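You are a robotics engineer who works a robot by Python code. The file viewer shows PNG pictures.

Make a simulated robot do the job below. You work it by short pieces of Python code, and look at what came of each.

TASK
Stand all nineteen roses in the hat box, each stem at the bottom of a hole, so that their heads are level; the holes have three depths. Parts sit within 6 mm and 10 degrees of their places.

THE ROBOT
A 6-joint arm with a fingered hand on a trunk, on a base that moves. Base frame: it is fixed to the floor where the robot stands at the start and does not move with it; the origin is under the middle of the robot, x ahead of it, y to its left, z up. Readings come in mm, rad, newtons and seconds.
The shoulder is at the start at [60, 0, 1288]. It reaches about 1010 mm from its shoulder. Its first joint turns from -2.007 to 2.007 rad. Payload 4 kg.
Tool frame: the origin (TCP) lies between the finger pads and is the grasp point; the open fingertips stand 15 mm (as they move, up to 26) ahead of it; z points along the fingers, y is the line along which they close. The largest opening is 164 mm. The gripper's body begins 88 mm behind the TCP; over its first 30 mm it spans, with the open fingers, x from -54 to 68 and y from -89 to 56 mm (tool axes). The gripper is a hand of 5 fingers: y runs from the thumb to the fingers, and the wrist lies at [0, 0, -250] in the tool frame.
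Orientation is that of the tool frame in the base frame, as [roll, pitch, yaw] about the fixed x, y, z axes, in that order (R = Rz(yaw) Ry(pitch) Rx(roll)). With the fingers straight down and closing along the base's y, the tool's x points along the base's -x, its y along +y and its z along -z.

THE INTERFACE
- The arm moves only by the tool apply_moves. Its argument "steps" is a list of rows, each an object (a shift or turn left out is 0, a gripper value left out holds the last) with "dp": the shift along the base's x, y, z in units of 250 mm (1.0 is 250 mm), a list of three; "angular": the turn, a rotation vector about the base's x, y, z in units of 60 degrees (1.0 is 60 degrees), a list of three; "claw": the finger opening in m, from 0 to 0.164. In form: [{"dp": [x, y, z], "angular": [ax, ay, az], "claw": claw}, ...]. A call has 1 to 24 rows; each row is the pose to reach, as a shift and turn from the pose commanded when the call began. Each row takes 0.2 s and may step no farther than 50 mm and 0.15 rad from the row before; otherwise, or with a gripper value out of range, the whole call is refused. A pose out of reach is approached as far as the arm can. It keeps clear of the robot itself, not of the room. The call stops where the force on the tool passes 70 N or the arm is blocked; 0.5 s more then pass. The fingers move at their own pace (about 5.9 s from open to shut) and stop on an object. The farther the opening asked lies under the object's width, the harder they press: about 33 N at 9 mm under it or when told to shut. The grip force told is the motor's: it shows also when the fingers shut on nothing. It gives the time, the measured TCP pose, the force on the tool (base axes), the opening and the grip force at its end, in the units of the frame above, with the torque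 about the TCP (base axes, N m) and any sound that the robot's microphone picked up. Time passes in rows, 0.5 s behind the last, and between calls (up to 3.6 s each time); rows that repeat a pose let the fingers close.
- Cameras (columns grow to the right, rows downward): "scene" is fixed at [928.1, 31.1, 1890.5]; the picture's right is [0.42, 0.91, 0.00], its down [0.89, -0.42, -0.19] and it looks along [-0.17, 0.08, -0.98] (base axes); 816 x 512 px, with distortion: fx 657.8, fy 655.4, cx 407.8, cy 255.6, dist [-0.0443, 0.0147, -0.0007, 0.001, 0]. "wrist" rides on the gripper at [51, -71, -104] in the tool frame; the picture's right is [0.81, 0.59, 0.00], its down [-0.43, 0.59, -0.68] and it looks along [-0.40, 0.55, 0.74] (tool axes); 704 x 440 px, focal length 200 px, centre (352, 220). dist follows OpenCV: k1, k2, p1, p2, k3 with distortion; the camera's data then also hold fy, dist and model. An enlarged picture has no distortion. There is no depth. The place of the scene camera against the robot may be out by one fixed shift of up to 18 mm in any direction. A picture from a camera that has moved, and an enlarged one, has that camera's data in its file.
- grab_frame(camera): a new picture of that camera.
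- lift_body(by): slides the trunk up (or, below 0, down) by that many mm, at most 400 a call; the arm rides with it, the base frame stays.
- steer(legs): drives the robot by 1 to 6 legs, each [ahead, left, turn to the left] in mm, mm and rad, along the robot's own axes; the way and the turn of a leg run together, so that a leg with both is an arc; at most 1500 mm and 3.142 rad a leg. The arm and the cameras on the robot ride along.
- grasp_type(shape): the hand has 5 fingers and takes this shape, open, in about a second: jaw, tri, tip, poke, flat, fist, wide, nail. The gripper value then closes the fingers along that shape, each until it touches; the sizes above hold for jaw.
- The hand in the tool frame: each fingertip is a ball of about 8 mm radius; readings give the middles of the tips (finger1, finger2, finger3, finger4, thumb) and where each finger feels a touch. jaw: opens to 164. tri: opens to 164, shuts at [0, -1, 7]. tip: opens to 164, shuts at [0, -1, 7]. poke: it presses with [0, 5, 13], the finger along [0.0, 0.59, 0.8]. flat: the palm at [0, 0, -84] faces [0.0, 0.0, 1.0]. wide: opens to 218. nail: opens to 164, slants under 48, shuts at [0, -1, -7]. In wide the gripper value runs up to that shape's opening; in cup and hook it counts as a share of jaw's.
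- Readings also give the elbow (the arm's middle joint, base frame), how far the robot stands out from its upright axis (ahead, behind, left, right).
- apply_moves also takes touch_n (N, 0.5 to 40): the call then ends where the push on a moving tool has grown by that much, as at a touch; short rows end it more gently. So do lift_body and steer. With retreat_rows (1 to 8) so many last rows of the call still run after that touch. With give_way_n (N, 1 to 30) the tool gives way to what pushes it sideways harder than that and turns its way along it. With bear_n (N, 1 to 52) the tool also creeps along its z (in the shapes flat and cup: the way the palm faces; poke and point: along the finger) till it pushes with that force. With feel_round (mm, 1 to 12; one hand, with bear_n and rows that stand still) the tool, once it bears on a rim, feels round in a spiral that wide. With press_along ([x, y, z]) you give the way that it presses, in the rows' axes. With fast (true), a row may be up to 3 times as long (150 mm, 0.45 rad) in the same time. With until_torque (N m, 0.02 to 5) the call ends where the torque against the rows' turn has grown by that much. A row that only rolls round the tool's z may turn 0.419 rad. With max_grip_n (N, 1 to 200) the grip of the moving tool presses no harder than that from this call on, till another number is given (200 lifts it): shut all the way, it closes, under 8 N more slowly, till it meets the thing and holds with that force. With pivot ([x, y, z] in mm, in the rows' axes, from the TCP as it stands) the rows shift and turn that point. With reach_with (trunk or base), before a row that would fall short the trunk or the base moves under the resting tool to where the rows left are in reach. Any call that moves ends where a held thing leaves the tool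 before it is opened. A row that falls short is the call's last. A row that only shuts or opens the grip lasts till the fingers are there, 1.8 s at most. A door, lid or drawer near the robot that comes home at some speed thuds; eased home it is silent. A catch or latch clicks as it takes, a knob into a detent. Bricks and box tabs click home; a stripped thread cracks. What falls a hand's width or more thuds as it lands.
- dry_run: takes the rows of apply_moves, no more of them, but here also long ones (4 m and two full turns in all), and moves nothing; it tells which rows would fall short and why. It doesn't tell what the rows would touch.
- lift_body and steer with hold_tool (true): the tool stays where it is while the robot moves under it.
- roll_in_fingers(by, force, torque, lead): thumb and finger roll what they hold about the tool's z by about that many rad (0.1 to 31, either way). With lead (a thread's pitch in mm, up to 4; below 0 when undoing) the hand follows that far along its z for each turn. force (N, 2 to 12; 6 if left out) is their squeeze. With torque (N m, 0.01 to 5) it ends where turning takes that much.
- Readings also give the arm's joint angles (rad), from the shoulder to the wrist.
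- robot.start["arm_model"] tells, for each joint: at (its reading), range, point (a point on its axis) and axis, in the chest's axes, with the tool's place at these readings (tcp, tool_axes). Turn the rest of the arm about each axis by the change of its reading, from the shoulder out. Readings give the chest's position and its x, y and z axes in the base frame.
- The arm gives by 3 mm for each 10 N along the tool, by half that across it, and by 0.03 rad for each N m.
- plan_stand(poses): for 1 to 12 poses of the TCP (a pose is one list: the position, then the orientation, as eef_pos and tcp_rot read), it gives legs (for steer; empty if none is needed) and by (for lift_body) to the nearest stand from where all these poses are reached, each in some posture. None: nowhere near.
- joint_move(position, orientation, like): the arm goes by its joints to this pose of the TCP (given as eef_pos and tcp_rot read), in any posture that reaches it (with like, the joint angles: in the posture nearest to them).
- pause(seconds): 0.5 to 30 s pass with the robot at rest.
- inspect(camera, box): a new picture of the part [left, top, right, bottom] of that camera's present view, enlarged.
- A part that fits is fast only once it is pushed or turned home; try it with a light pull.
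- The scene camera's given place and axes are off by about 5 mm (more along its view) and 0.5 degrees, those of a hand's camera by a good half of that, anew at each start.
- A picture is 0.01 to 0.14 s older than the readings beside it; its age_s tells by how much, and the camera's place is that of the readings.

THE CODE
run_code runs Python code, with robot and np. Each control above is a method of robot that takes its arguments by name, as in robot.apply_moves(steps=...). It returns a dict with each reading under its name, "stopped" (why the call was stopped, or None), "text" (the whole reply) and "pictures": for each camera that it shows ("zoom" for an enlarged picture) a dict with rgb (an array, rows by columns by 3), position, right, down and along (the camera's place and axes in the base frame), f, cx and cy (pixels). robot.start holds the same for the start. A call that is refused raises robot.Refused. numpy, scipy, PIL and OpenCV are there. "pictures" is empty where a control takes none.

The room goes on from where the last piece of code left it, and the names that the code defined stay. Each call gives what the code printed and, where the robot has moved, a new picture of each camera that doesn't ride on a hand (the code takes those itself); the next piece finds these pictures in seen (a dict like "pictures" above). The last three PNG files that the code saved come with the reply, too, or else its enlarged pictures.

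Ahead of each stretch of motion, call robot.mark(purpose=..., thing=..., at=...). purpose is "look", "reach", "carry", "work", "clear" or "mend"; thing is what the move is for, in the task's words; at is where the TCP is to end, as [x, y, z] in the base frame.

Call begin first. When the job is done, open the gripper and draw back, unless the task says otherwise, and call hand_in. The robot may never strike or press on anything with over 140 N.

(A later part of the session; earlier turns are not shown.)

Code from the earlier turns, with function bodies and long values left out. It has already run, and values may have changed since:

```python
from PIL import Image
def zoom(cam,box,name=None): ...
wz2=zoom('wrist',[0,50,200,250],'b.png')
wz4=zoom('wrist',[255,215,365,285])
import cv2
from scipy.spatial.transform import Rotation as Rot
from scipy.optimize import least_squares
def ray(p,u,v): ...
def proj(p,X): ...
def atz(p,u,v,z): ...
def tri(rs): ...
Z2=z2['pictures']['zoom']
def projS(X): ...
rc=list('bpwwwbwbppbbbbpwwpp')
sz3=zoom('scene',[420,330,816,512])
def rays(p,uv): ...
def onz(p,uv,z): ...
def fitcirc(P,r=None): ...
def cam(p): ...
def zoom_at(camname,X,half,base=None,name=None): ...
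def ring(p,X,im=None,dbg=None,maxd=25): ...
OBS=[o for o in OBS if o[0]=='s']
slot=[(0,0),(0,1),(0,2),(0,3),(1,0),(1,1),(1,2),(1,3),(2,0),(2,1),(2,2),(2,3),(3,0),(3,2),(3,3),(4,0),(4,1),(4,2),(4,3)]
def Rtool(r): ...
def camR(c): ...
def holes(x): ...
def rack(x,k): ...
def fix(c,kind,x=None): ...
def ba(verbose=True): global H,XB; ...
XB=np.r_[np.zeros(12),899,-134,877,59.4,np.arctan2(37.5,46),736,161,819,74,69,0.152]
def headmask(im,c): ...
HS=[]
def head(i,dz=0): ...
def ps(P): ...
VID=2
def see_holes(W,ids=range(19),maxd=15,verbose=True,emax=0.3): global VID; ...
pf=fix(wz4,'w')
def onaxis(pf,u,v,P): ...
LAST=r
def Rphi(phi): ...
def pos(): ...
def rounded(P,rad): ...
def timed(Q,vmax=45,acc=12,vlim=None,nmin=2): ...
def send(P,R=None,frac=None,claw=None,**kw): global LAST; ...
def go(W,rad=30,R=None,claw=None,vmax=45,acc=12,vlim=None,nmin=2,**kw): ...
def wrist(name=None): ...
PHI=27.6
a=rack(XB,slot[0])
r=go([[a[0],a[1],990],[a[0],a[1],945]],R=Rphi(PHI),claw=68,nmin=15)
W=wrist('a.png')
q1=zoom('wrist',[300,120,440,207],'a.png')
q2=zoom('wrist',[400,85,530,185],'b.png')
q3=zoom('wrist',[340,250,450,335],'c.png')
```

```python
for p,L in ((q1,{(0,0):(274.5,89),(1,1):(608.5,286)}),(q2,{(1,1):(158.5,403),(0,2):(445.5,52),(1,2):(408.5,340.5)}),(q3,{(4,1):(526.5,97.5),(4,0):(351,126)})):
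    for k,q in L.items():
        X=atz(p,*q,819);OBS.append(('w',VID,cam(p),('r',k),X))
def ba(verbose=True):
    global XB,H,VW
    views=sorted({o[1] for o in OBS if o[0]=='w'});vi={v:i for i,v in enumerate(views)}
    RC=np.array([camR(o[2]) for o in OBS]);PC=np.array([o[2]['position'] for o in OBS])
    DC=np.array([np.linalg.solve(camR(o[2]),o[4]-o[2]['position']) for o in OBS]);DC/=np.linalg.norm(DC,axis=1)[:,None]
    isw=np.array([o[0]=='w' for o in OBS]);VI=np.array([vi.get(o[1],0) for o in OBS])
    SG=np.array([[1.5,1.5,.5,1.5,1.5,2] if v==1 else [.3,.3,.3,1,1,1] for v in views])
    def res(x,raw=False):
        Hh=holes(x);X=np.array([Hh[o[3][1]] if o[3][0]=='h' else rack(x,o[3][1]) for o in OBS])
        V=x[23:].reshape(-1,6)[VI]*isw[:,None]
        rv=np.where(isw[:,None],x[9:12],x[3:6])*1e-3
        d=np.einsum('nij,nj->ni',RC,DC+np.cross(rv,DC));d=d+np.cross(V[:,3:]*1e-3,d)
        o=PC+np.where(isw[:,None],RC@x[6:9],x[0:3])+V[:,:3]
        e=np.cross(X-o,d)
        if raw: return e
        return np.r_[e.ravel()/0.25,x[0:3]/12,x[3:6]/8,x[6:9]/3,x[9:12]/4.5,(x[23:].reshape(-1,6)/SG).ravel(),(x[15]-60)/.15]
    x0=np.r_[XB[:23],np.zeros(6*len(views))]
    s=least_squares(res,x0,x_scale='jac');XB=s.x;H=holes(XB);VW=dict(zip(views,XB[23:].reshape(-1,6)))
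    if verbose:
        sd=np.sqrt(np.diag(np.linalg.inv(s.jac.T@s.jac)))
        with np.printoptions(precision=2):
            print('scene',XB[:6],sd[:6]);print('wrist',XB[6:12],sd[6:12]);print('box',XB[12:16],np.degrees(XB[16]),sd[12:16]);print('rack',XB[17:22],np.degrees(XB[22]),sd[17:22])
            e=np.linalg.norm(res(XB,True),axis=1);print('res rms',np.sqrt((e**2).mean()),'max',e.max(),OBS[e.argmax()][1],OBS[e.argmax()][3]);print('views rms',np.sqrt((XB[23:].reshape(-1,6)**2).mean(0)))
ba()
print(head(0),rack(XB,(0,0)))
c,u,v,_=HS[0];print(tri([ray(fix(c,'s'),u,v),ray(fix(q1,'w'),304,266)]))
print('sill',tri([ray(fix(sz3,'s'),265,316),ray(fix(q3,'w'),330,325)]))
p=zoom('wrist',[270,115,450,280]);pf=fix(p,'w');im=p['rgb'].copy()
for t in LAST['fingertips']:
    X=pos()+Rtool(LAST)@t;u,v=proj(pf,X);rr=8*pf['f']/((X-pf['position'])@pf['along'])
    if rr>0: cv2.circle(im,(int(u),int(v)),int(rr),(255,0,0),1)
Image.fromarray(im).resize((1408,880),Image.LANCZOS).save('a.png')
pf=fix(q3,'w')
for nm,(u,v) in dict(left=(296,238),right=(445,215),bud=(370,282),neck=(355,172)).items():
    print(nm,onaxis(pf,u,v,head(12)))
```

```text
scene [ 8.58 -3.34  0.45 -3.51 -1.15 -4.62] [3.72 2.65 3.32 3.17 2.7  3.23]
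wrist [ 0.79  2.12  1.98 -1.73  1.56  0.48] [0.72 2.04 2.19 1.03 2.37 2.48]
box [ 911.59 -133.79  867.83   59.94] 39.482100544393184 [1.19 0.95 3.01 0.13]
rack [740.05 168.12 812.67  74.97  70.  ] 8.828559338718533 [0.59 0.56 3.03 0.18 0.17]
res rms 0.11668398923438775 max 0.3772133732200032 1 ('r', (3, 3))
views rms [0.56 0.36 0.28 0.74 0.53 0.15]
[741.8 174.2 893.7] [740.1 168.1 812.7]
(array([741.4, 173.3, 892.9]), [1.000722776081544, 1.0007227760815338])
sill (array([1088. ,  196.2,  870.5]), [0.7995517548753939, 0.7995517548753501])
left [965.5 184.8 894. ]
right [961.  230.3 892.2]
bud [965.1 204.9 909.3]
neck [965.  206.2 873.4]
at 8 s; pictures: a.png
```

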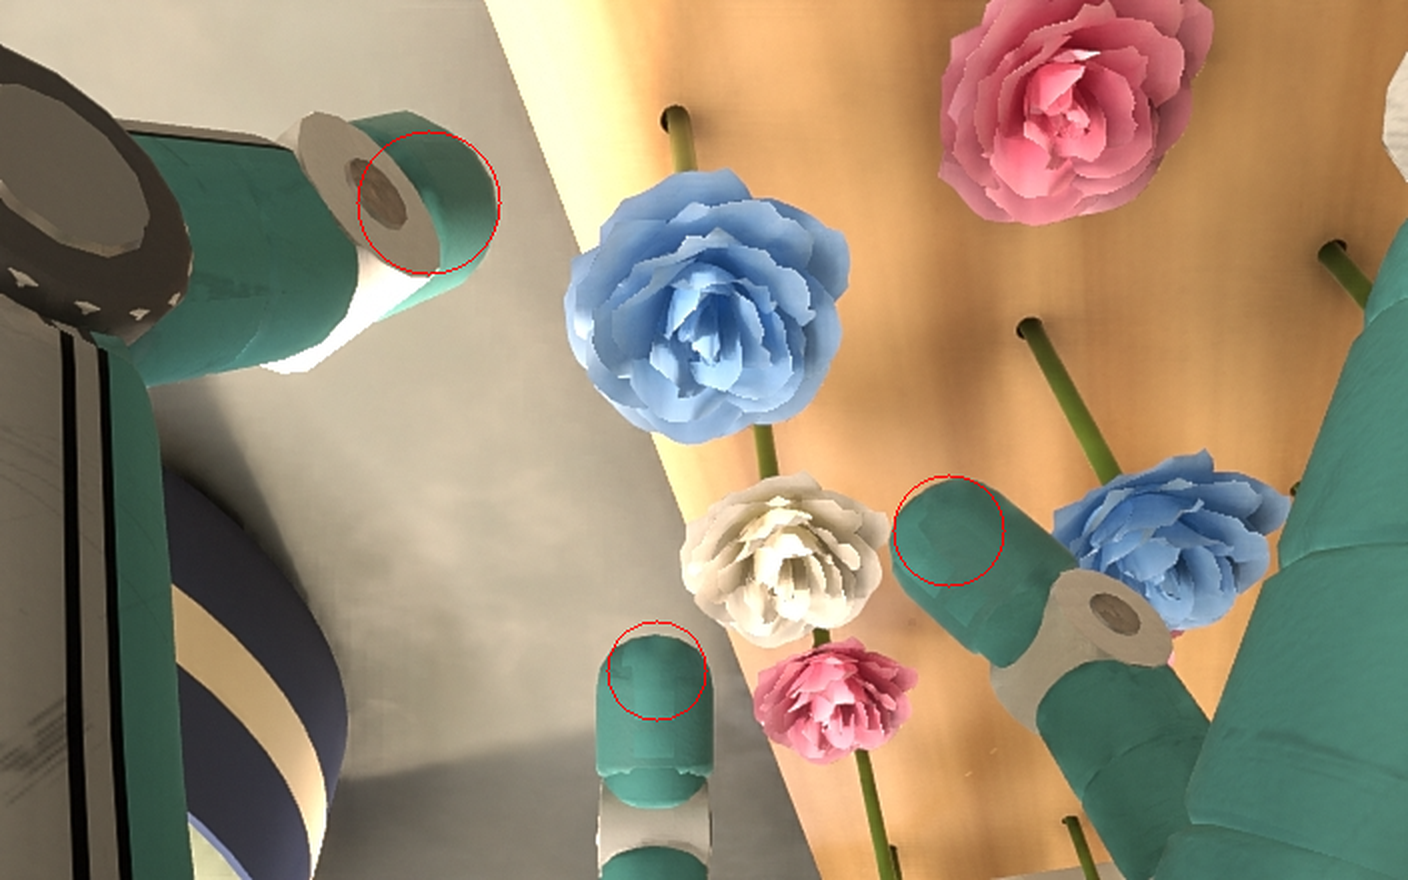

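```python
a=rack(XB,slot[0])
P,f=timed(rounded([pos(),[a[0],a[1]+.5,925],[a[0],a[1],900.5]],10),acc=8)
P=np.vstack([P,P[-1]]);f=np.r_[f,1]
r=send(P,Rphi(PHI),f,[64]*(len(P)-1)+[0],max_grip_n=5);print(r['text'])
p=zoom('wrist',[270,130,450,280]);Image.fromarray(p['rgb']).resize((1408,880),Image.LANCZOS).save('a.png')
```

```text
time_s: 10.6
eef_pos: [740.8, 168.1, 901.7]
tcp_rot: [-3.139, 0.001, 2.054]
ft_force: [-0.6, 0.3, 0.8]
wrist_torque: [-0.01, 0.01, -0.02]
finger_gap: 37.9
gripper_force: 4.4
shape: tri
fingertips: [[101.9, -32.6, -1.3], [16.3, 21.8, 6.8], [-15.6, 21.9, 6.4], [-101.6, -33.0, -2.1], [-0.6, -26.5, 7.1]]
touch: [-, [14.0, 16.3, 6.8], [-12.3, 15.7, 6.4], -, [-0.4, -20.8, 5.2]]
joint angles: [-0.18, 0.712, 0.0, 2.143, -0.003, 0.288, -0.302]
elbow: [588.5, 139.4, 1529.6]
joints allow a turn about the tool's z of: [3.316, -2.618]
trunk travel left (down, up): [-816.0, 174.0]
robot x, y, heading: [275.3, 88.7, -0.004]
stands out: [535.0, 340.0, 311.0, 311.0]
chest position: [274.9, 95.1, 1287.8]
chest axes: [[1.0, 0.0, -0.0015], [0.0, 1.0, -0.0012], [0.0015, 0.0012, 1.0]]
at 11 s; pictures: scene, a.png
```

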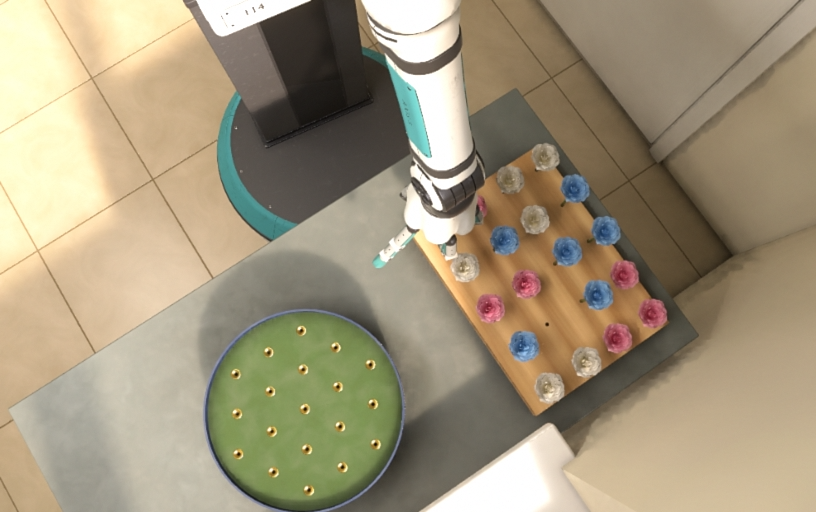

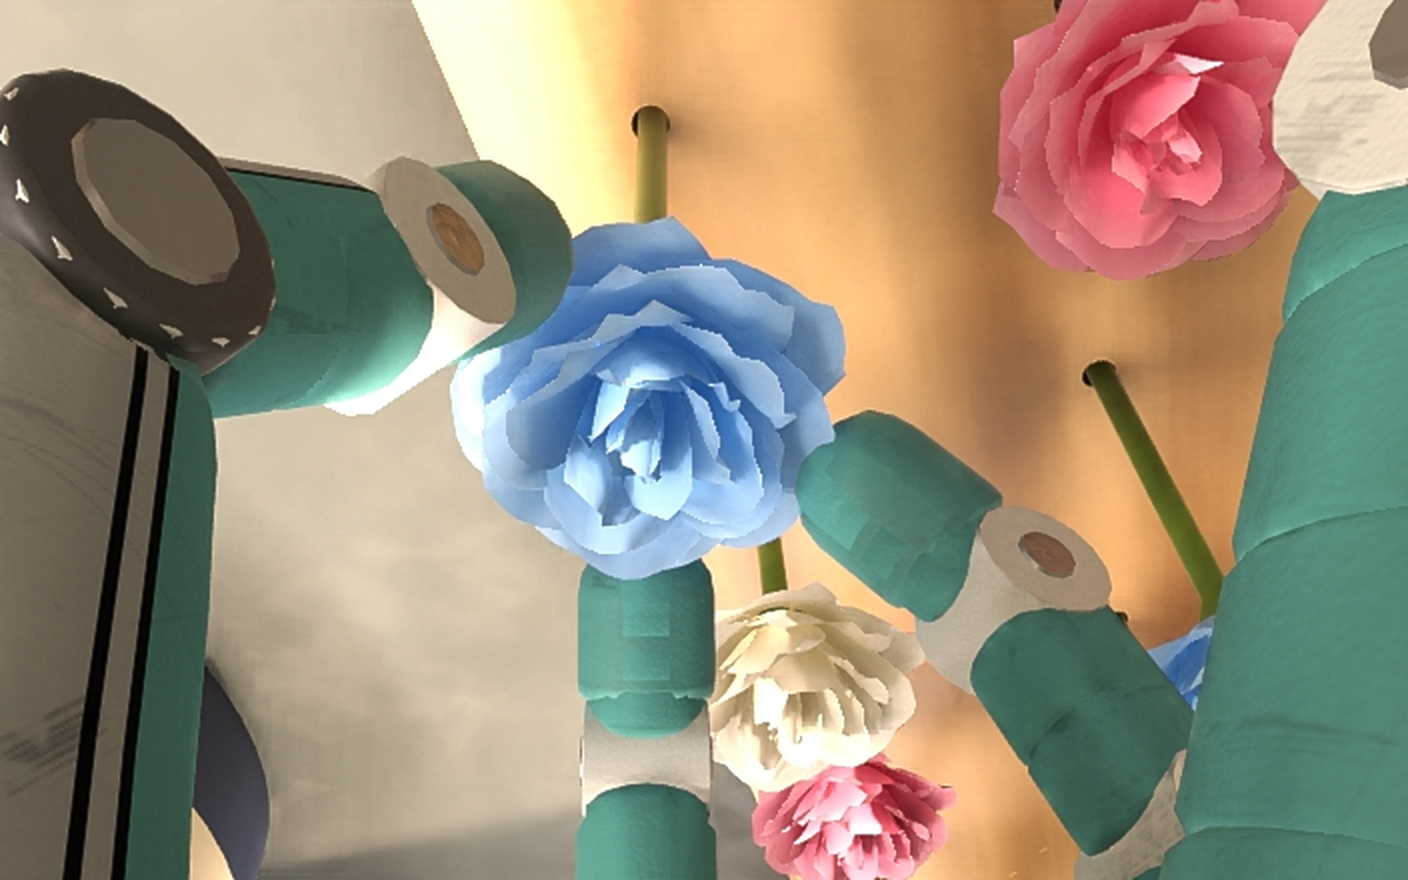

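```python
VID+=1
for k,q in {(0,0):(650.5/2,123/2),(1,1):(1099/2,374/2)}.items(): OBS.append(('w',VID,cam(p),('r',k),atz(p,*q,813)))
ba(False)
GZ=pos()[2]
a=pos();h=H[9]
robot.mark(purpose='carry',thing='blue rose to the middle hole',at=[float(h[0]),float(h[1]),925])
P,f=timed(rounded([a,[a[0],a[1],1020],[h[0],h[1],1020],[h[0],h[1],996]],[65,24]),vlim=lambda s,L:np.where(s<35,14,14+(s-35)*.6))
r=send(P,Rphi(PHI),f,max_grip_n=8);print(len(P),r['text'])
W=wrist('a.png');p=zoom('wrist',[300,110,410,200],'b.png')
```

```text
15 time_s: 14.7
eef_pos: [911.0, -132.4, 995.8]
tcp_rot: [-3.142, 0.0, 2.046]
ft_force: [-0.4, 0.0, -0.5]
wrist_torque: [-0.01, 0.01, -0.01]
finger_gap: 37.5
gripper_force: 8.1
shape: tri
fingertips: [[96.7, -31.7, 2.0], [16.3, 21.8, 6.8], [-15.8, 20.3, 7.1], [-96.3, -31.5, 1.9], [-0.6, -27.2, 6.1]]
touch: [-, [13.4, 15.7, 7.3], [-13.0, 16.0, 6.8], -, [0.2, -21.5, 6.1]]
joint angles: [0.375, 0.853, 0.0, 1.454, 0.002, 0.833, -0.853]
elbow: [604.4, -12.0, 1488.2]
joints allow a turn about the tool's z of: [3.84, -2.094]
trunk travel left (down, up): [-816.0, 174.0]
robot x, y, heading: [275.3, 88.7, -0.004]
stands out: [706.0, 340.0, 311.0, 339.0]
chest position: [276.8, 93.1, 1286.0]
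chest axes: [[1.0, 0.0, -0.0019], [0.0, 1.0, 0.0001], [0.0019, -0.0001, 1.0]]
at 15 s; pictures: scene, a.png, b.png
```

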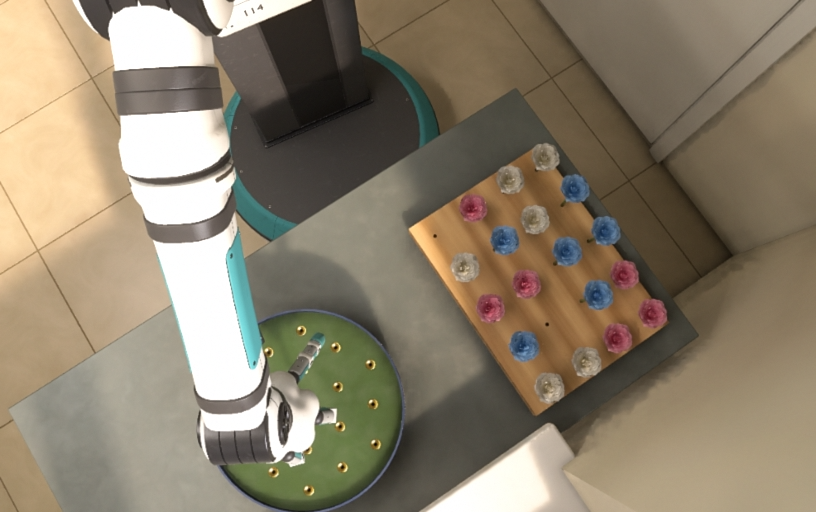

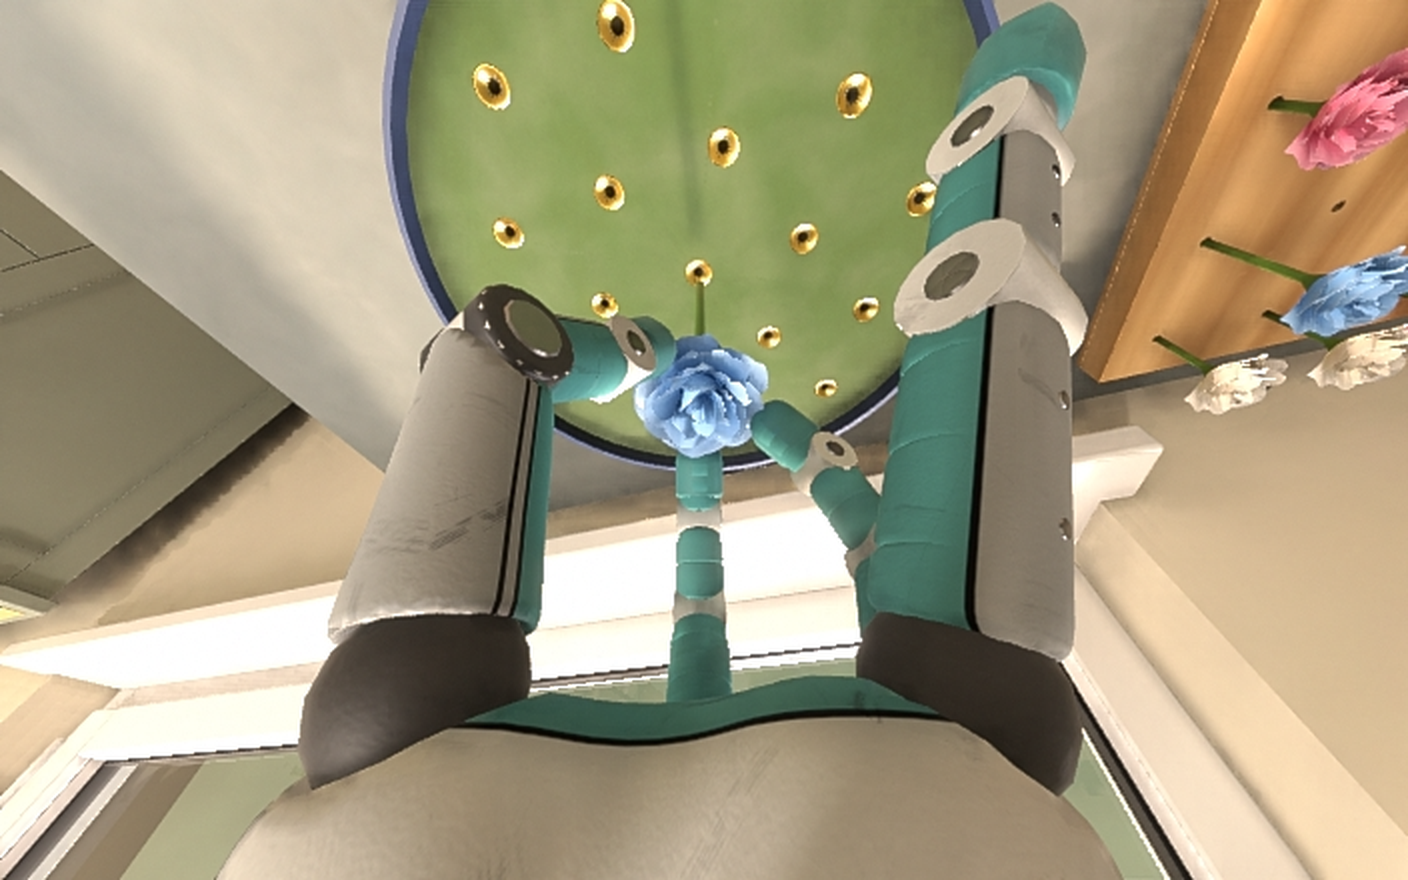

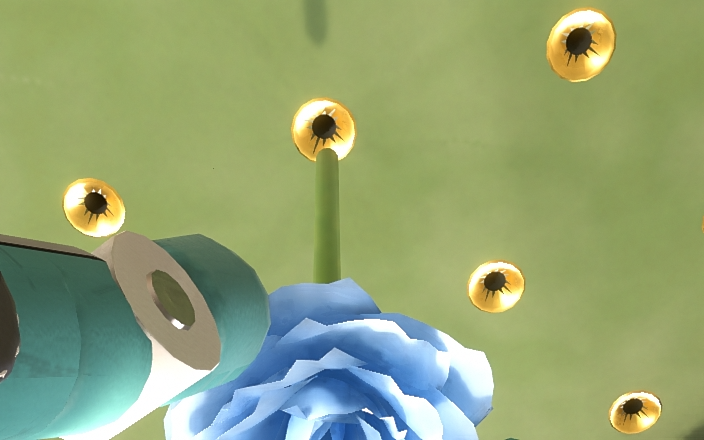

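```python
see_holes(W,emax=0.2);ba()
p=zoom('wrist',[326,125,374,155],'a.png');pf=fix(p,'w')
print(H[9],pos(),proj(pf,H[9]))
for L in (100,105,110,115): print(L,proj(pf,pos()+Rtool(LAST)@[0,0,L]))
```

```text
W 1 [-0.  -1.4  0. ] 7.76 0.06
W 4 [ 0.1 -1.5  0. ] 7.8 0.08
W 5 [ 0.1 -1.5  0. ] 7.77 0.07
W 6 [ 0.1 -1.3  0. ] 7.78 0.07
W 7 [ 0.1 -1.8  0. ] 7.77 0.13
W 8 [ 0.1 -1.7  0. ] 7.77 0.07
W 10 [ 0.2 -1.5  0. ] 7.81 0.12
W 11 [ 0.3 -1.4  0. ] 7.83 0.09
W 12 [ 0.2 -1.9  0. ] 7.78 0.11
scene [ 8.37 -3.49  1.84 -3.97 -1.14 -2.75] [3.64 2.22 3.09 3.07 2.51 1.52]
wrist [ 0.98  1.83  1.85 -1.71 -0.21  1.73] [0.5  2.01 2.17 0.99 1.36 1.29]
box [ 911.33 -134.65  867.74   60.03] 39.38022614706562 [0.6  0.57 2.94 0.08]
rack [740.13 168.   812.47  75.08  70.07] 8.723194343328748 [0.5  0.46 2.96 0.11 0.11]
res rms 0.11881379541909574 max 0.3913273045434819 1 ('r', (1, 0))
views rms [0.62 0.43 0.25 0.63 0.63 0.19]
[ 911.3 -134.7  867.7] [ 911.  -132.4  995.8] [345.4 171.2]
100 [373.1 309.7]
105 [373.2 281.5]
110 [373.3 254.3]
115 [373.4 227.9]
at 15 s; pictures: a.png
```

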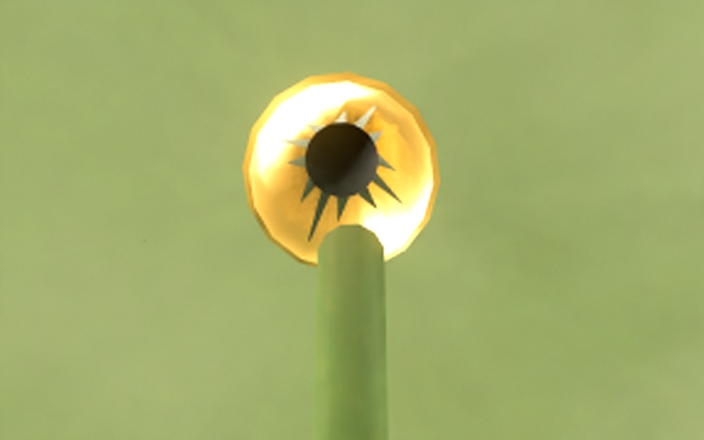

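```python
tip=atz(pf,351,256,pos()[2]-110);off=tip-pos();print(off)
a=pos();t=H[9][:2]-off[:2]
zs=np.r_[a[2]-np.array([5,10,15,19,22]),a[2]-22-2.2*np.arange(1,20)]
r=send([[*t,z] for z in zs],touch_n=2.0);print(r['text'])
if not r['stopped']:
    a=pos();r=send([[*a[:2],z] for z in a[2]-2*np.arange(1,21)],touch_n=2.0);print(r['text'])
p=zoom('wrist',[270,130,450,280]);Image.fromarray(p['rgb']).resize((1408,880),Image.LANCZOS).save('a.png')
```

```text
[  -0.1   -1.6 -110. ]
time_s: 19.9
eef_pos: [910.9, -134.2, 931.5]
tcp_rot: [3.14, 0.0, 2.046]
ft_force: [0.0, -0.3, -0.4]
wrist_torque: [-0.01, 0.0, -0.02]
finger_gap: 37.5
gripper_force: 7.7
shape: tri
fingertips: [[97.9, -32.4, 1.3], [16.3, 21.0, 7.2], [-15.8, 20.3, 7.1], [-97.9, -32.6, 0.7], [0.1, -26.7, 7.8]]
touch: [-, [13.9, 15.2, 7.6], [-12.3, 16.0, 7.7], -, [0.4, -21.1, 6.0]]
joint angles: [0.379, 0.977, 0.0, 1.414, 0.002, 0.747, -0.857]
elbow: [627.0, -23.5, 1454.9]
joints allow a turn about the tool's z of: [3.84, -2.094]
trunk travel left (down, up): [-816.0, 174.0]
robot x, y, heading: [275.3, 88.7, -0.004]
stands out: [706.0, 340.0, 311.0, 342.0]
chest position: [276.9, 93.0, 1286.0]
chest axes: [[1.0, 0.0, -0.002], [0.0, 1.0, 0.0001], [0.002, -0.0001, 1.0]]
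time_s: 23.0
eef_pos: [911.2, -134.6, 911.3]
tcp_rot: [-3.142, 0.0, 2.046]
ft_force: [0.3, 0.1, 1.8]
wrist_torque: [0.0, -0.01, 0.0]
finger_gap: 37.4
gripper_force: 8.5
shape: tri
fingertips: [[97.9, -32.4, 1.3], [16.3, 21.0, 7.2], [-15.8, 20.3, 7.1], [-97.9, -32.6, 0.7], [0.0, -26.7, 6.1]]
touch: [-, [13.5, 16.2, 7.0], [-12.6, 15.7, 6.6], -, [0.1, -21.1, 6.4]]
joint angles: [0.377, 1.021, 0.0, 1.395, 0.002, 0.723, -0.855]
elbow: [631.9, -27.2, 1439.2]
joints allow a turn about the tool's z of: [3.84, -2.094]
trunk travel left (down, up): [-816.0, 174.0]
robot x, y, heading: [275.3, 88.7, -0.004]
stands out: [706.0, 340.0, 311.0, 342.0]
chest position: [276.8, 93.1, 1286.0]
chest axes: [[1.0, 0.0, -0.002], [0.0, 1.0, 0.0001], [0.002, -0.0001, 1.0]]
stopped in row 13: the force on the tool changed by as much as was asked; the commanded pose now lies on the row's line, as far along as the tool got
at 23 s; pictures: scene, a.png
```

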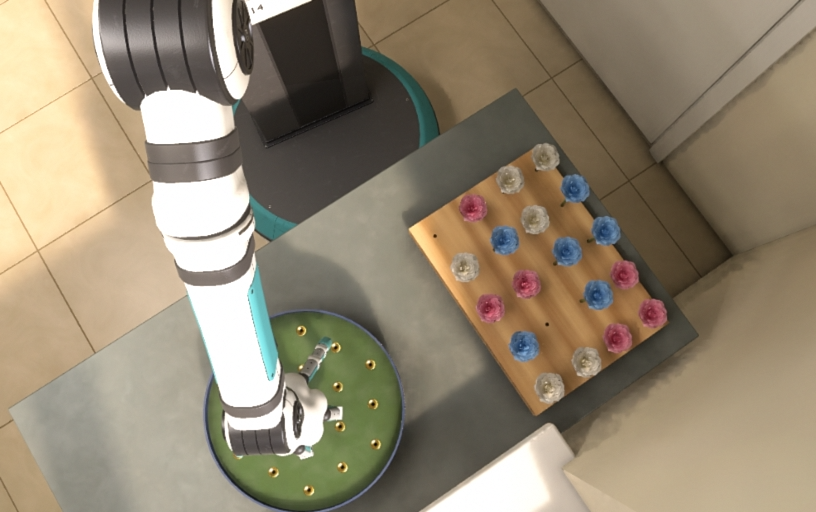

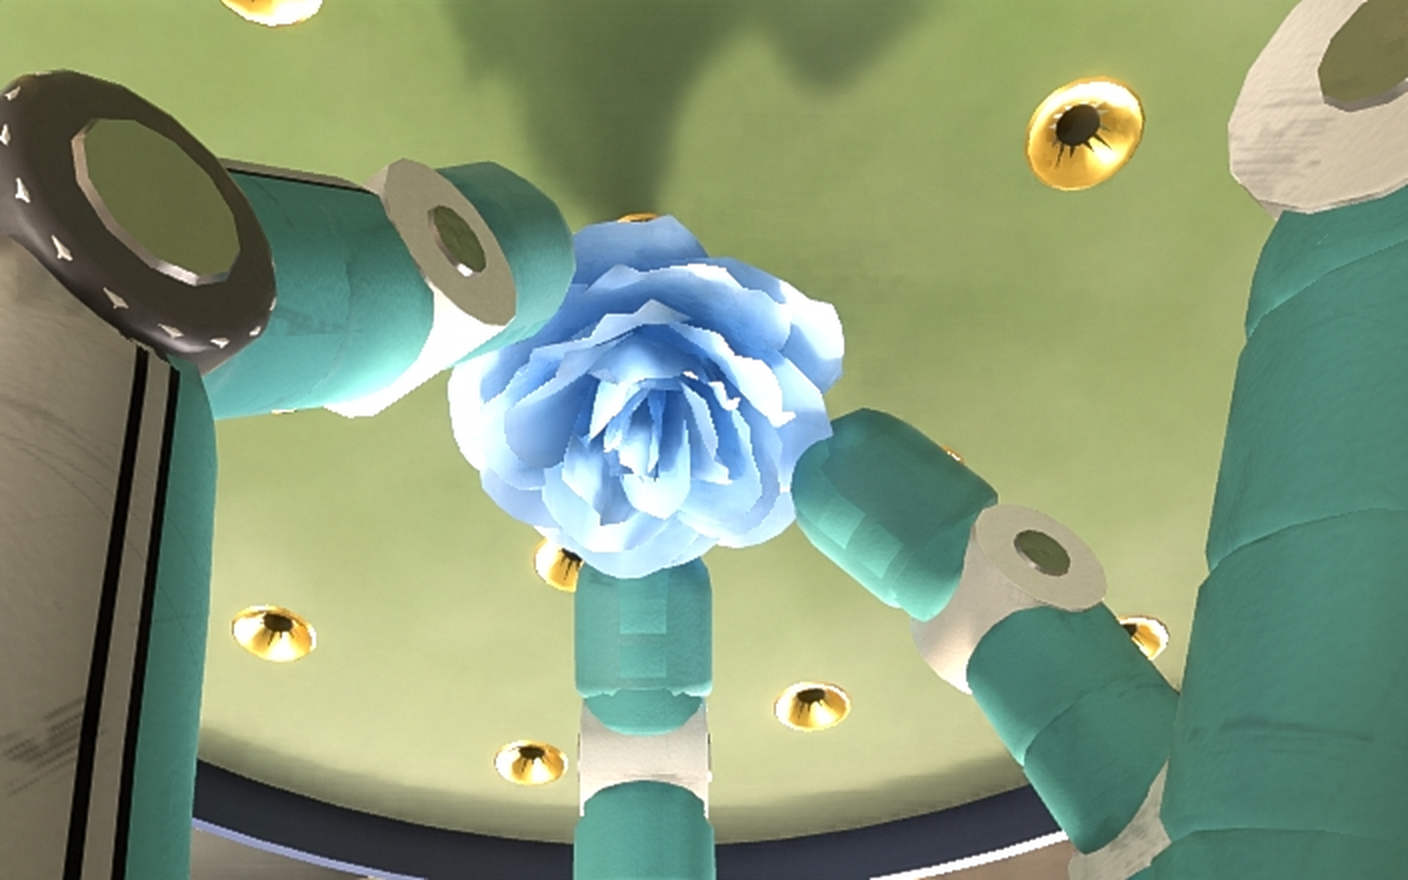

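```python
W=wrist();see_holes(W,emax=0.2,verbose=False);ba()
DEPTH={9:'b'};PLACED={9:0};DZ=pos()[2]-GZ;print(DZ)
a=pos()
robot.mark(purpose='clear',thing='blue rose in the middle hole',at=[float(a[0]),float(a[1])+40,965])
r=send([a,a+[0,0,6],a+[0,0,20],a+[0,4,38],a+[0,20,51],a+[0,40,54]],claw=48);print(r['text'])
a=rack(XB,slot[12])
robot.mark(purpose='reach',thing='long blue rose in the rack',at=[float(a[0]),float(a[1]),901])
LAST=r=robot.grasp_type(shape='jaw');print(r['text'])
W=wrist('a.png')
```

```text
scene [ 8.26 -3.33  2.49 -4.35 -1.32 -3.87] [3.63 2.19 3.07 3.06 2.5  1.34]
wrist [ 0.88  1.64  1.76 -2.05  0.37  0.73] [0.48 2.   2.17 0.98 1.23 1.16]
box [ 911.75 -134.76  867.74   60.07] 39.44693455167122 [0.55 0.51 2.93 0.08]
rack [740.11 167.87 812.32  75.14  70.12] 8.796928609925533 [0.5  0.46 2.95 0.1  0.11]
res rms 0.11870889343179276 max 0.38900694912222145 1 ('r', (1, 0))
views rms [0.6  0.28 0.26 0.66 0.73 0.21]
9.599999999999909
time_s: 25.5
eef_pos: [911.3, -94.9, 964.1]
tcp_rot: [-3.142, 0.002, 2.046]
ft_force: [-0.1, 0.5, 0.8]
wrist_torque: [0.02, 0.01, -0.02]
finger_gap: 46.6
gripper_force: 0.2
shape: tri
fingertips: [[111.4, -37.0, -11.2], [19.1, 26.2, 6.9], [-18.1, 24.6, 6.5], [-111.6, -37.0, -10.6], [0.0, -31.7, 7.2]]
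joint angles: [0.316, 0.883, 0.0, 1.496, 0.0, 0.759, -0.794]
elbow: [616.0, -0.1, 1482.6]
joints allow a turn about the tool's z of: [3.665, -2.094]
trunk travel left (down, up): [-816.0, 174.0]
robot x, y, heading: [275.3, 88.7, -0.004]
stands out: [710.0, 340.0, 311.0, 317.0]
chest position: [276.8, 93.5, 1286.0]
chest axes: [[1.0, -0.0001, -0.002], [0.0001, 1.0, -0.0002], [0.002, 0.0002, 1.0]]
time_s: 26.4
eef_pos: [911.4, -95.3, 964.0]
tcp_rot: [-3.142, 0.0, 2.046]
ft_force: [-0.3, 0.1, -0.1]
wrist_torque: [0.03, -0.02, -0.01]
finger_gap: 157.1
gripper_force: 0.0
shape: jaw
fingertips: [[84.2, -27.6, 7.3], [53.2, 72.3, 6.2], [-51.6, 71.6, 5.9], [-84.5, -28.4, 8.4], [-0.1, -89.1, 6.4]]
joint angles: [0.318, 0.885, 0.0, 1.494, 0.002, 0.761, -0.796]
elbow: [616.0, -0.1, 1482.6]
trunk travel left (down, up): [-816.0, 174.0]
robot x, y, heading: [275.3, 88.7, -0.004]
stands out: [736.0, 340.0, 311.0, 311.0]
chest position: [276.8, 93.3, 1286.0]
chest axes: [[1.0, 0.0, -0.002], [0.0, 1.0, -0.0001], [0.002, 0.0001, 1.0]]
at 26 s; pictures: scene, a.png
```

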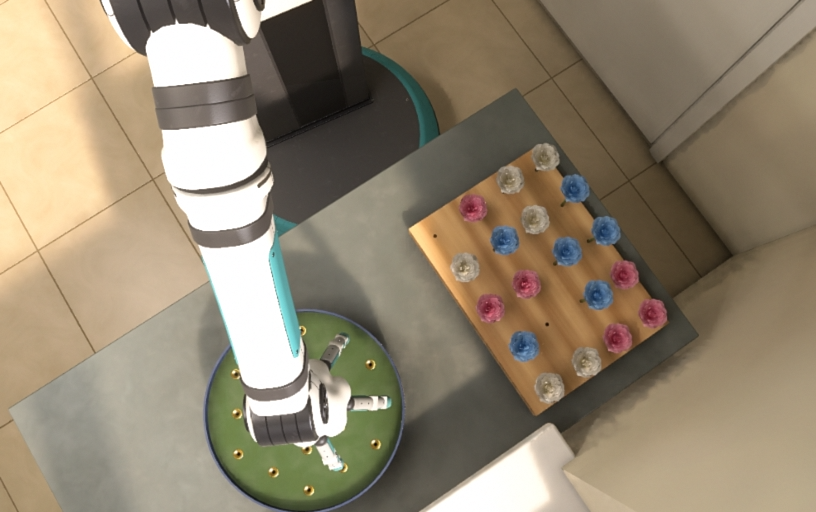

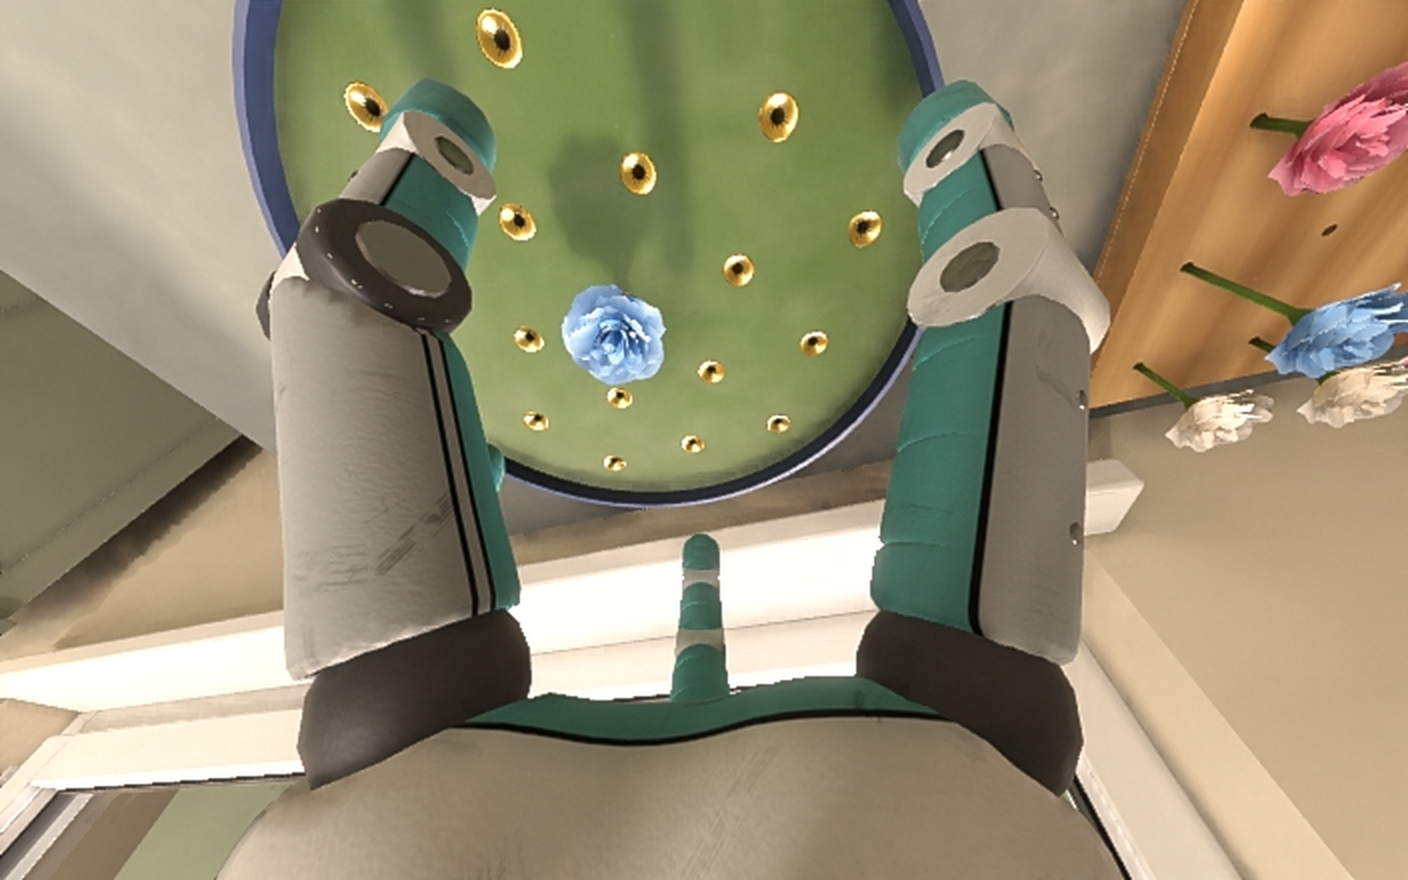

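```python
see_holes(W,emax=0.2,verbose=False);ba(False)
PHI=21.45
def short(r):
    print('t',r['time_s'],'pos',r['eef_pos'],'rot',r['tcp_rot'],'F',r['ft_force'],'gap',r['finger_gap'],'grip',r['gripper_force'],'stop',r['stopped'],*[f'{k}={r[k]}' for k in r if 'sound' in k or 'hear' in k])
def close_view(name='a.png'):
    p=zoom('wrist',[270,130,450,280]);Image.fromarray(p['rgb']).save(name);return p
i=12;a=rack(XB,slot[i]);hd=head(i);m=(a+hd)/2
r=go([[m[0],m[1],964],[m[0],m[1],935]],R=Rphi(PHI),claw=58,nmin=17);short(r)
assert r['finger_gap']<62
P,f=timed(rounded([pos(),[m[0],m[1],915],[a[0],a[1],901.5]],10),acc=8)
P=np.vstack([P,P[-1]]);f=np.r_[f,1]
r=send(P,Rphi(PHI),f,[58]*(len(P)-1)+[0],max_grip_n=8);print(r['text'])
p=close_view()
```

```text
t 30.8 pos [965.0, 205.8, 936.3] rot [3.139, -0.002, 1.949] F [-0.6, -0.9, 0.7] gap 57.2 grip 0.0 stop None
time_s: 33.8
eef_pos: [960.4, 201.2, 900.7]
tcp_rot: [-3.14, -0.003, 1.944]
ft_force: [0.3, -0.3, 0.5]
wrist_torque: [0.0, -0.02, 0.0]
finger_gap: 35.7
gripper_force: 6.9
shape: jaw
fingertips: [[24.5, -8.0, 7.1], [14.9, 22.2, 6.1], [-16.4, 21.3, 6.7], [-26.3, -8.7, 5.3], [0.6, -26.4, 6.4]]
touch: [[20.0, -4.5, 6.8], [11.3, 17.8, 6.4], [-13.3, 16.7, 6.8], [-20.5, -5.9, 6.5], [0.2, -20.3, 6.4]]
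joint angles: [-0.168, 1.075, 0.0, 1.314, 0.002, 0.752, -0.204]
elbow: [656.8, 148.9, 1424.9]
joints allow a turn about the tool's z of: [3.142, -2.793]
trunk travel left (down, up): [-816.0, 174.0]
robot x, y, heading: [275.3, 88.7, -0.004]
stands out: [756.0, 340.0, 311.0, 311.0]
chest position: [276.2, 95.2, 1286.6]
chest axes: [[1.0, 0.0, -0.0022], [0.0, 1.0, -0.0013], [0.0022, 0.0013, 1.0]]
at 34 s; pictures: scene, a.png
```

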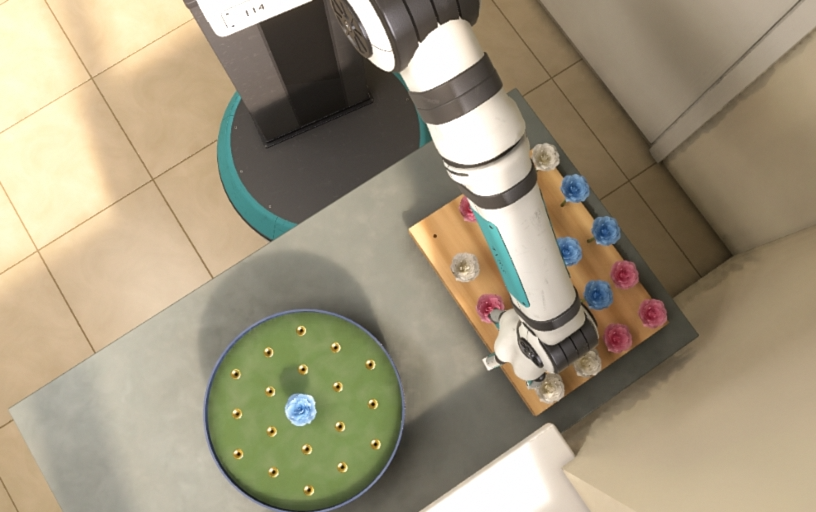

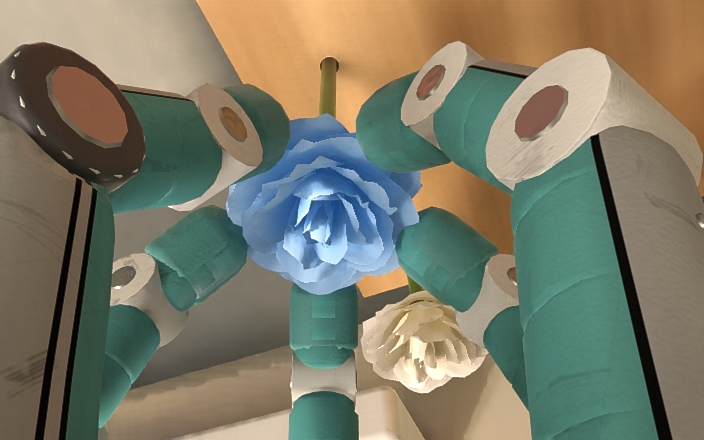

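```python
CMD=pos()*.5+.5*np.array([a[0],a[1],901.5]);RCMD=Rphi(PHI)
def send(P,R=None,frac=None,claw=None,**kw):
    global LAST,CMD,RCMD
    p0=CMD.copy();rv=np.zeros(3) if R is None else Rot.from_matrix(R@RCMD.T).as_rotvec()
    frac=np.arange(1,len(P)+1)/len(P) if frac is None else frac
    rows=[]
    for k,p in enumerate(P):
        row={'dp':[float(a) for a in (np.array(p)-p0)/250],'angular':[float(a) for a in rv*frac[k]/(np.pi/3)]}
        c=claw[k] if isinstance(claw,(list,np.ndarray)) else claw
        if c is not None: row['claw']=float(c)/1000
        rows.append(row)
    LAST=robot.apply_moves(steps=rows,**kw)
    T=np.array(P[-1],float)
    if LAST['stopped'] and 'touch_n' in kw and np.linalg.norm((pos()-T)[:2])<3: CMD=np.r_[T[:2],pos()[2]]
    elif LAST['stopped'] or np.linalg.norm(pos()-T)>4: CMD=pos();print('!!',LAST['text'])
    else: CMD=T+.3*(pos()-T)
    if R is not None: RCMD=R
    RCMD=Rot.from_rotvec(.3*Rot.from_matrix(Rtool(LAST)@RCMD.T).as_rotvec()).as_matrix()@RCMD
    return LAST
def go(W,rad=30,R=None,claw=None,vmax=45,acc=12,vlim=None,nmin=2,**kw):
    P,f=timed(rounded([CMD]+list(W),rad),vmax,acc,vlim,nmin);return send(P,R,f,claw,**kw)
GRIPZ={'b':901.5,'w':881.5,'p':861.5};TIPZ=791.7;LEVEL=911.1
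INRACK=set(range(19))-{0,12}
def obstacles():
    return [(head(i)[:2],GRIPZ[rc[i]]+8) for i in INRACK]+[(H[h][:2],LEVEL+8) for h in PLACED]
def tipclear(Q,L):
    s=np.r_[0,np.cumsum(np.linalg.norm(np.diff(Q,axis=0),axis=1))];g=np.linspace(0,s[-1],400)
    T=np.array([np.interp(g,s,Q[:,k]) for k in range(3)]).T-[0,0,L];c=1e9
    for xy,z in obstacles():
        c=min(c,np.maximum(np.linalg.norm(T[:,:2]-xy,axis=1)-28,T[:,2]-z).min())
    c=min(c,np.maximum(np.abs(np.linalg.norm(T[:,:2]-H[9][:2],axis=1)-149)-5,T[:,2]-886).min())
    return c
def carry(h):
    a=CMD.copy();L=GZ-TIPZ;t=H[h][:2]-OFF;zh=H[h][2]+8+L
    robot.mark(purpose='carry',thing=NAME[rc[HELD]]+' to a hole of the hat box',at=[float(t[0]),float(t[1]),LEVEL])
    for zc in np.arange(zh+24,1075,4):
        Q=rounded([a,[a[0],a[1],zc],[*t,zc],[*t,zh]],[zc-a[2]-32,zc-zh])
        if tipclear(Q,L)>11: break
    else: raise Exception('no path')
    P,f=timed(Q,vlim=lambda s,L:np.where(s<28,16,16+(s-28)*.6))
    r=send(P,Rphi(PHI),f);print('carry z',round(zc),end=' ');short(r);return r
NAME={'b':'long blue rose','w':'middle white rose','p':'short pink rose'}
def tipview(h,name='a.png'):
    p=zoom('wrist',[318,122,382,162]);pf=fix(p,'w');im=p['rgb'].copy();L=GZ-TIPZ
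    c=np.r_[H[h][:2],pos()[2]-L]
    pts=proj(pf,c+2.6*np.c_[np.cos(np.linspace(0,6.28,24)),np.sin(np.linspace(0,6.28,24)),np.zeros(24)])
    for u,v in pts: cv2.circle(im,(int(u),int(v)),1,(255,0,0),-1)
    pts=proj(pf,H[h]+7.8*np.c_[np.cos(np.linspace(0,6.28,40)),np.sin(np.linspace(0,6.28,40)),np.zeros(40)])
    for u,v in pts: cv2.circle(im,(int(u),int(v)),1,(0,0,255),-1)
    if name: Image.fromarray(im).save(name)
    return pf,im
HELD=12;GZ=pos()[2];OFF=np.array([0.,0.])
carry(10);pf,im=tipview(10)
```

```text
carry z 1009 t 37.6 pos [956.8, -98.0, 985.0] rot [-3.14, -0.003, 1.944] F [-0.1, 0.4, -0.4] gap 36.0 grip 8.2 stop None
at 38 s; pictures: scene, a.png
```

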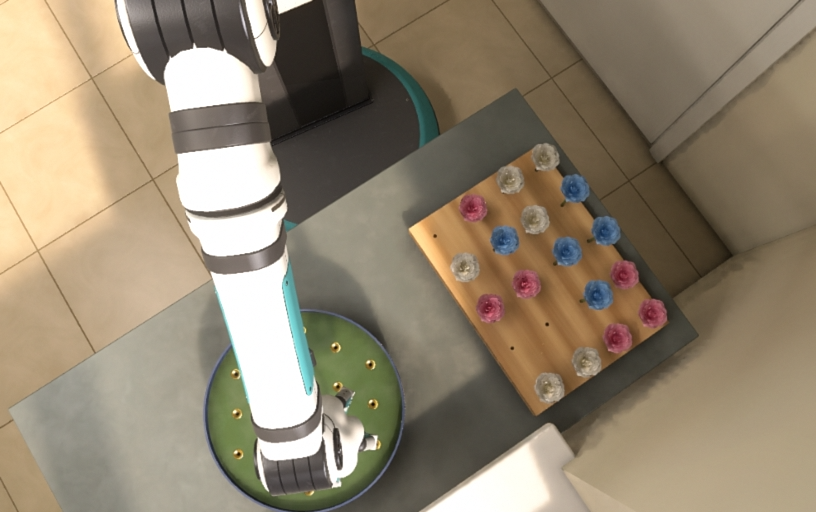

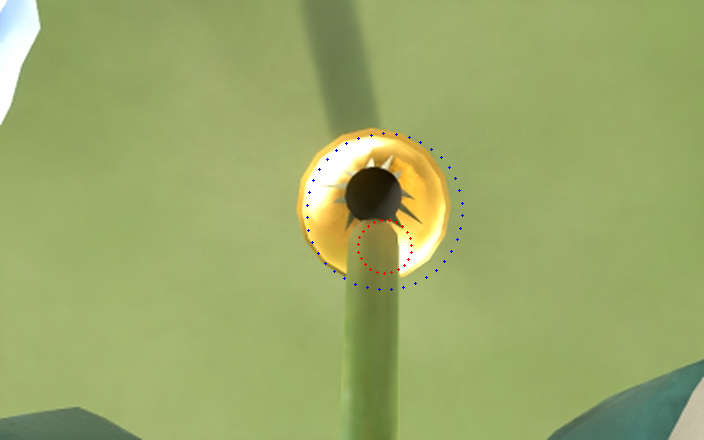

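```python
def lower(h,corr=(0,0)):
    c=rc[HELD];zb=GZ+9.6+{'b':0,'w':20,'p':40}[c];t=CMD[:2]+np.array(corr)
    rel={'b':[70,67,64.5,62,57,52,47,42,40,38,36,31.3,26.6,22,20,18,16,11.3,6.6,2,0,-2,-4,-5],
         'w':[50,47,44.5,42,37,32,27,22,20,18,16,11.3,6.6,2,0,-2,-4,-5],
         'p':[30,27,24.5,22,17,12,7,2,0,-2,-4,-5]}[c]
    r=send([[*t,zb+z] for z in rel],touch_n=2.0);d=pos()[2]-zb
    print('hole',h,'above level',round(d,1),end=' ');short(r);return d
d=lower(10);p=close_view()
```

```text
hole 10 above level 18.6 t 41.6 pos [956.7, -97.0, 928.9] rot [-3.14, -0.003, 1.944] F [0.0, 0.2, 0.6] gap 36.2 grip 7.7 stop stopped in row 17: the force on the tool changed by as much as was asked; the commanded pose now lies on the row's line, as far along as the tool got
at 42 s; pictures: scene, a.png
```

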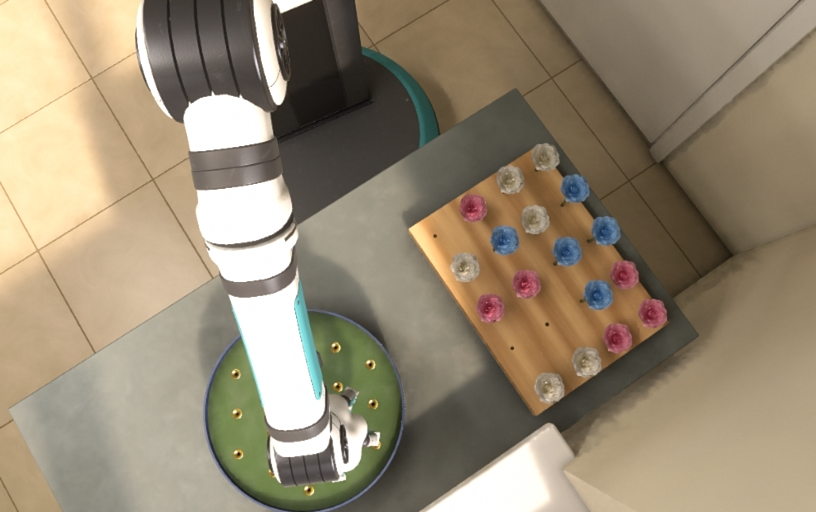

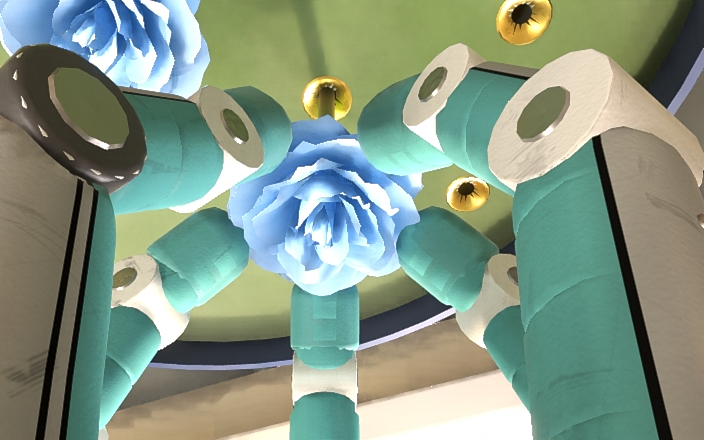

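```python
DEPTH[10]='w'
def hop(h):
    a=CMD.copy();L=GZ-TIPZ;t=H[h][:2]-OFF;zh=H[h][2]+8+L
    robot.mark(purpose='carry',thing=NAME[rc[HELD]]+' on to the next hole, as the last one had another depth',at=[float(t[0]),float(t[1]),LEVEL])
    for zc in np.arange(zh+14,1075,4):
        Q=rounded([a,[a[0],a[1],zc],[*t,zc],[*t,zh]],[zc-zh+2,zc-zh])
        if tipclear(Q,L)>11: break
    else: raise Exception('no path')
    P,f=timed(Q,vmax=25,acc=10)
    r=send(P,Rphi(PHI),f);print('hop z',round(zc),end=' ');short(r);return r
hop(11);pf,im=tipview(11)
```

```text
hop z 999 t 43.5 pos [1004.5, -58.8, 984.4] rot [-3.14, -0.003, 1.942] F [-0.3, -0.2, -0.1] gap 35.5 grip 7.8 stop None
at 44 s; pictures: scene, a.png
```

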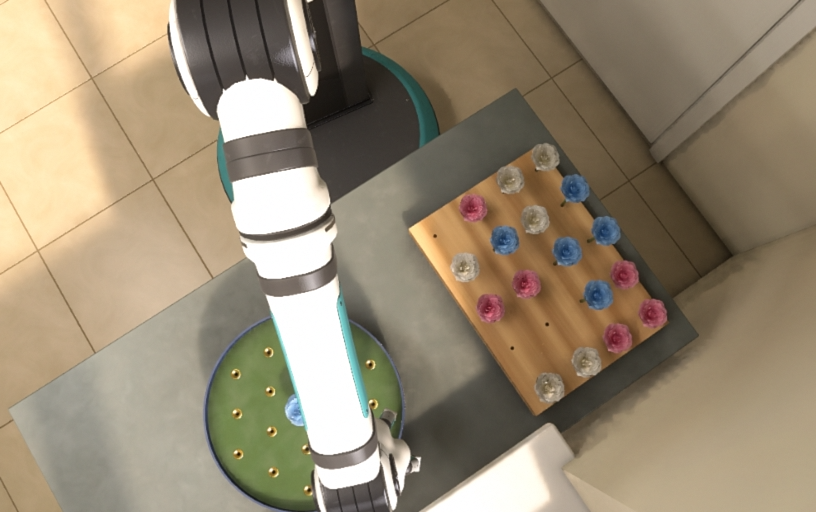

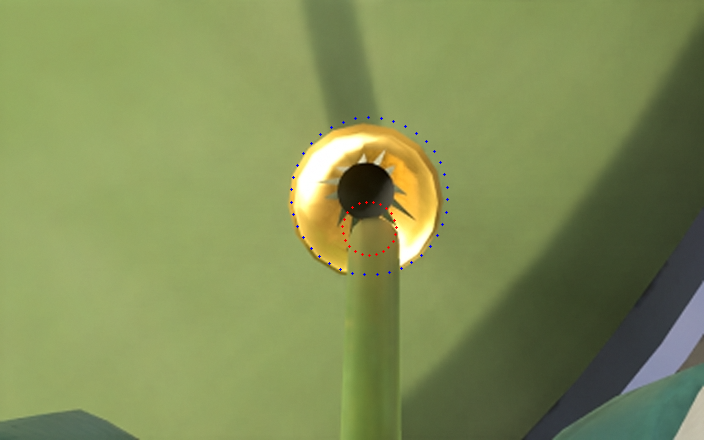

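```python
TV=[im];d=lower(11);p=close_view()
```

```text
hole 11 above level 39.7 t 46.3 pos [1003.3, -57.8, 950.0] rot [-3.14, -0.003, 1.944] F [-0.2, 0.2, -0.1] gap 35.9 grip 7.7 stop stopped in row 11: the force on the tool changed by as much as was asked; the commanded pose now lies on the row's line, as far along as the tool got
at 46 s; pictures: scene, a.png
```

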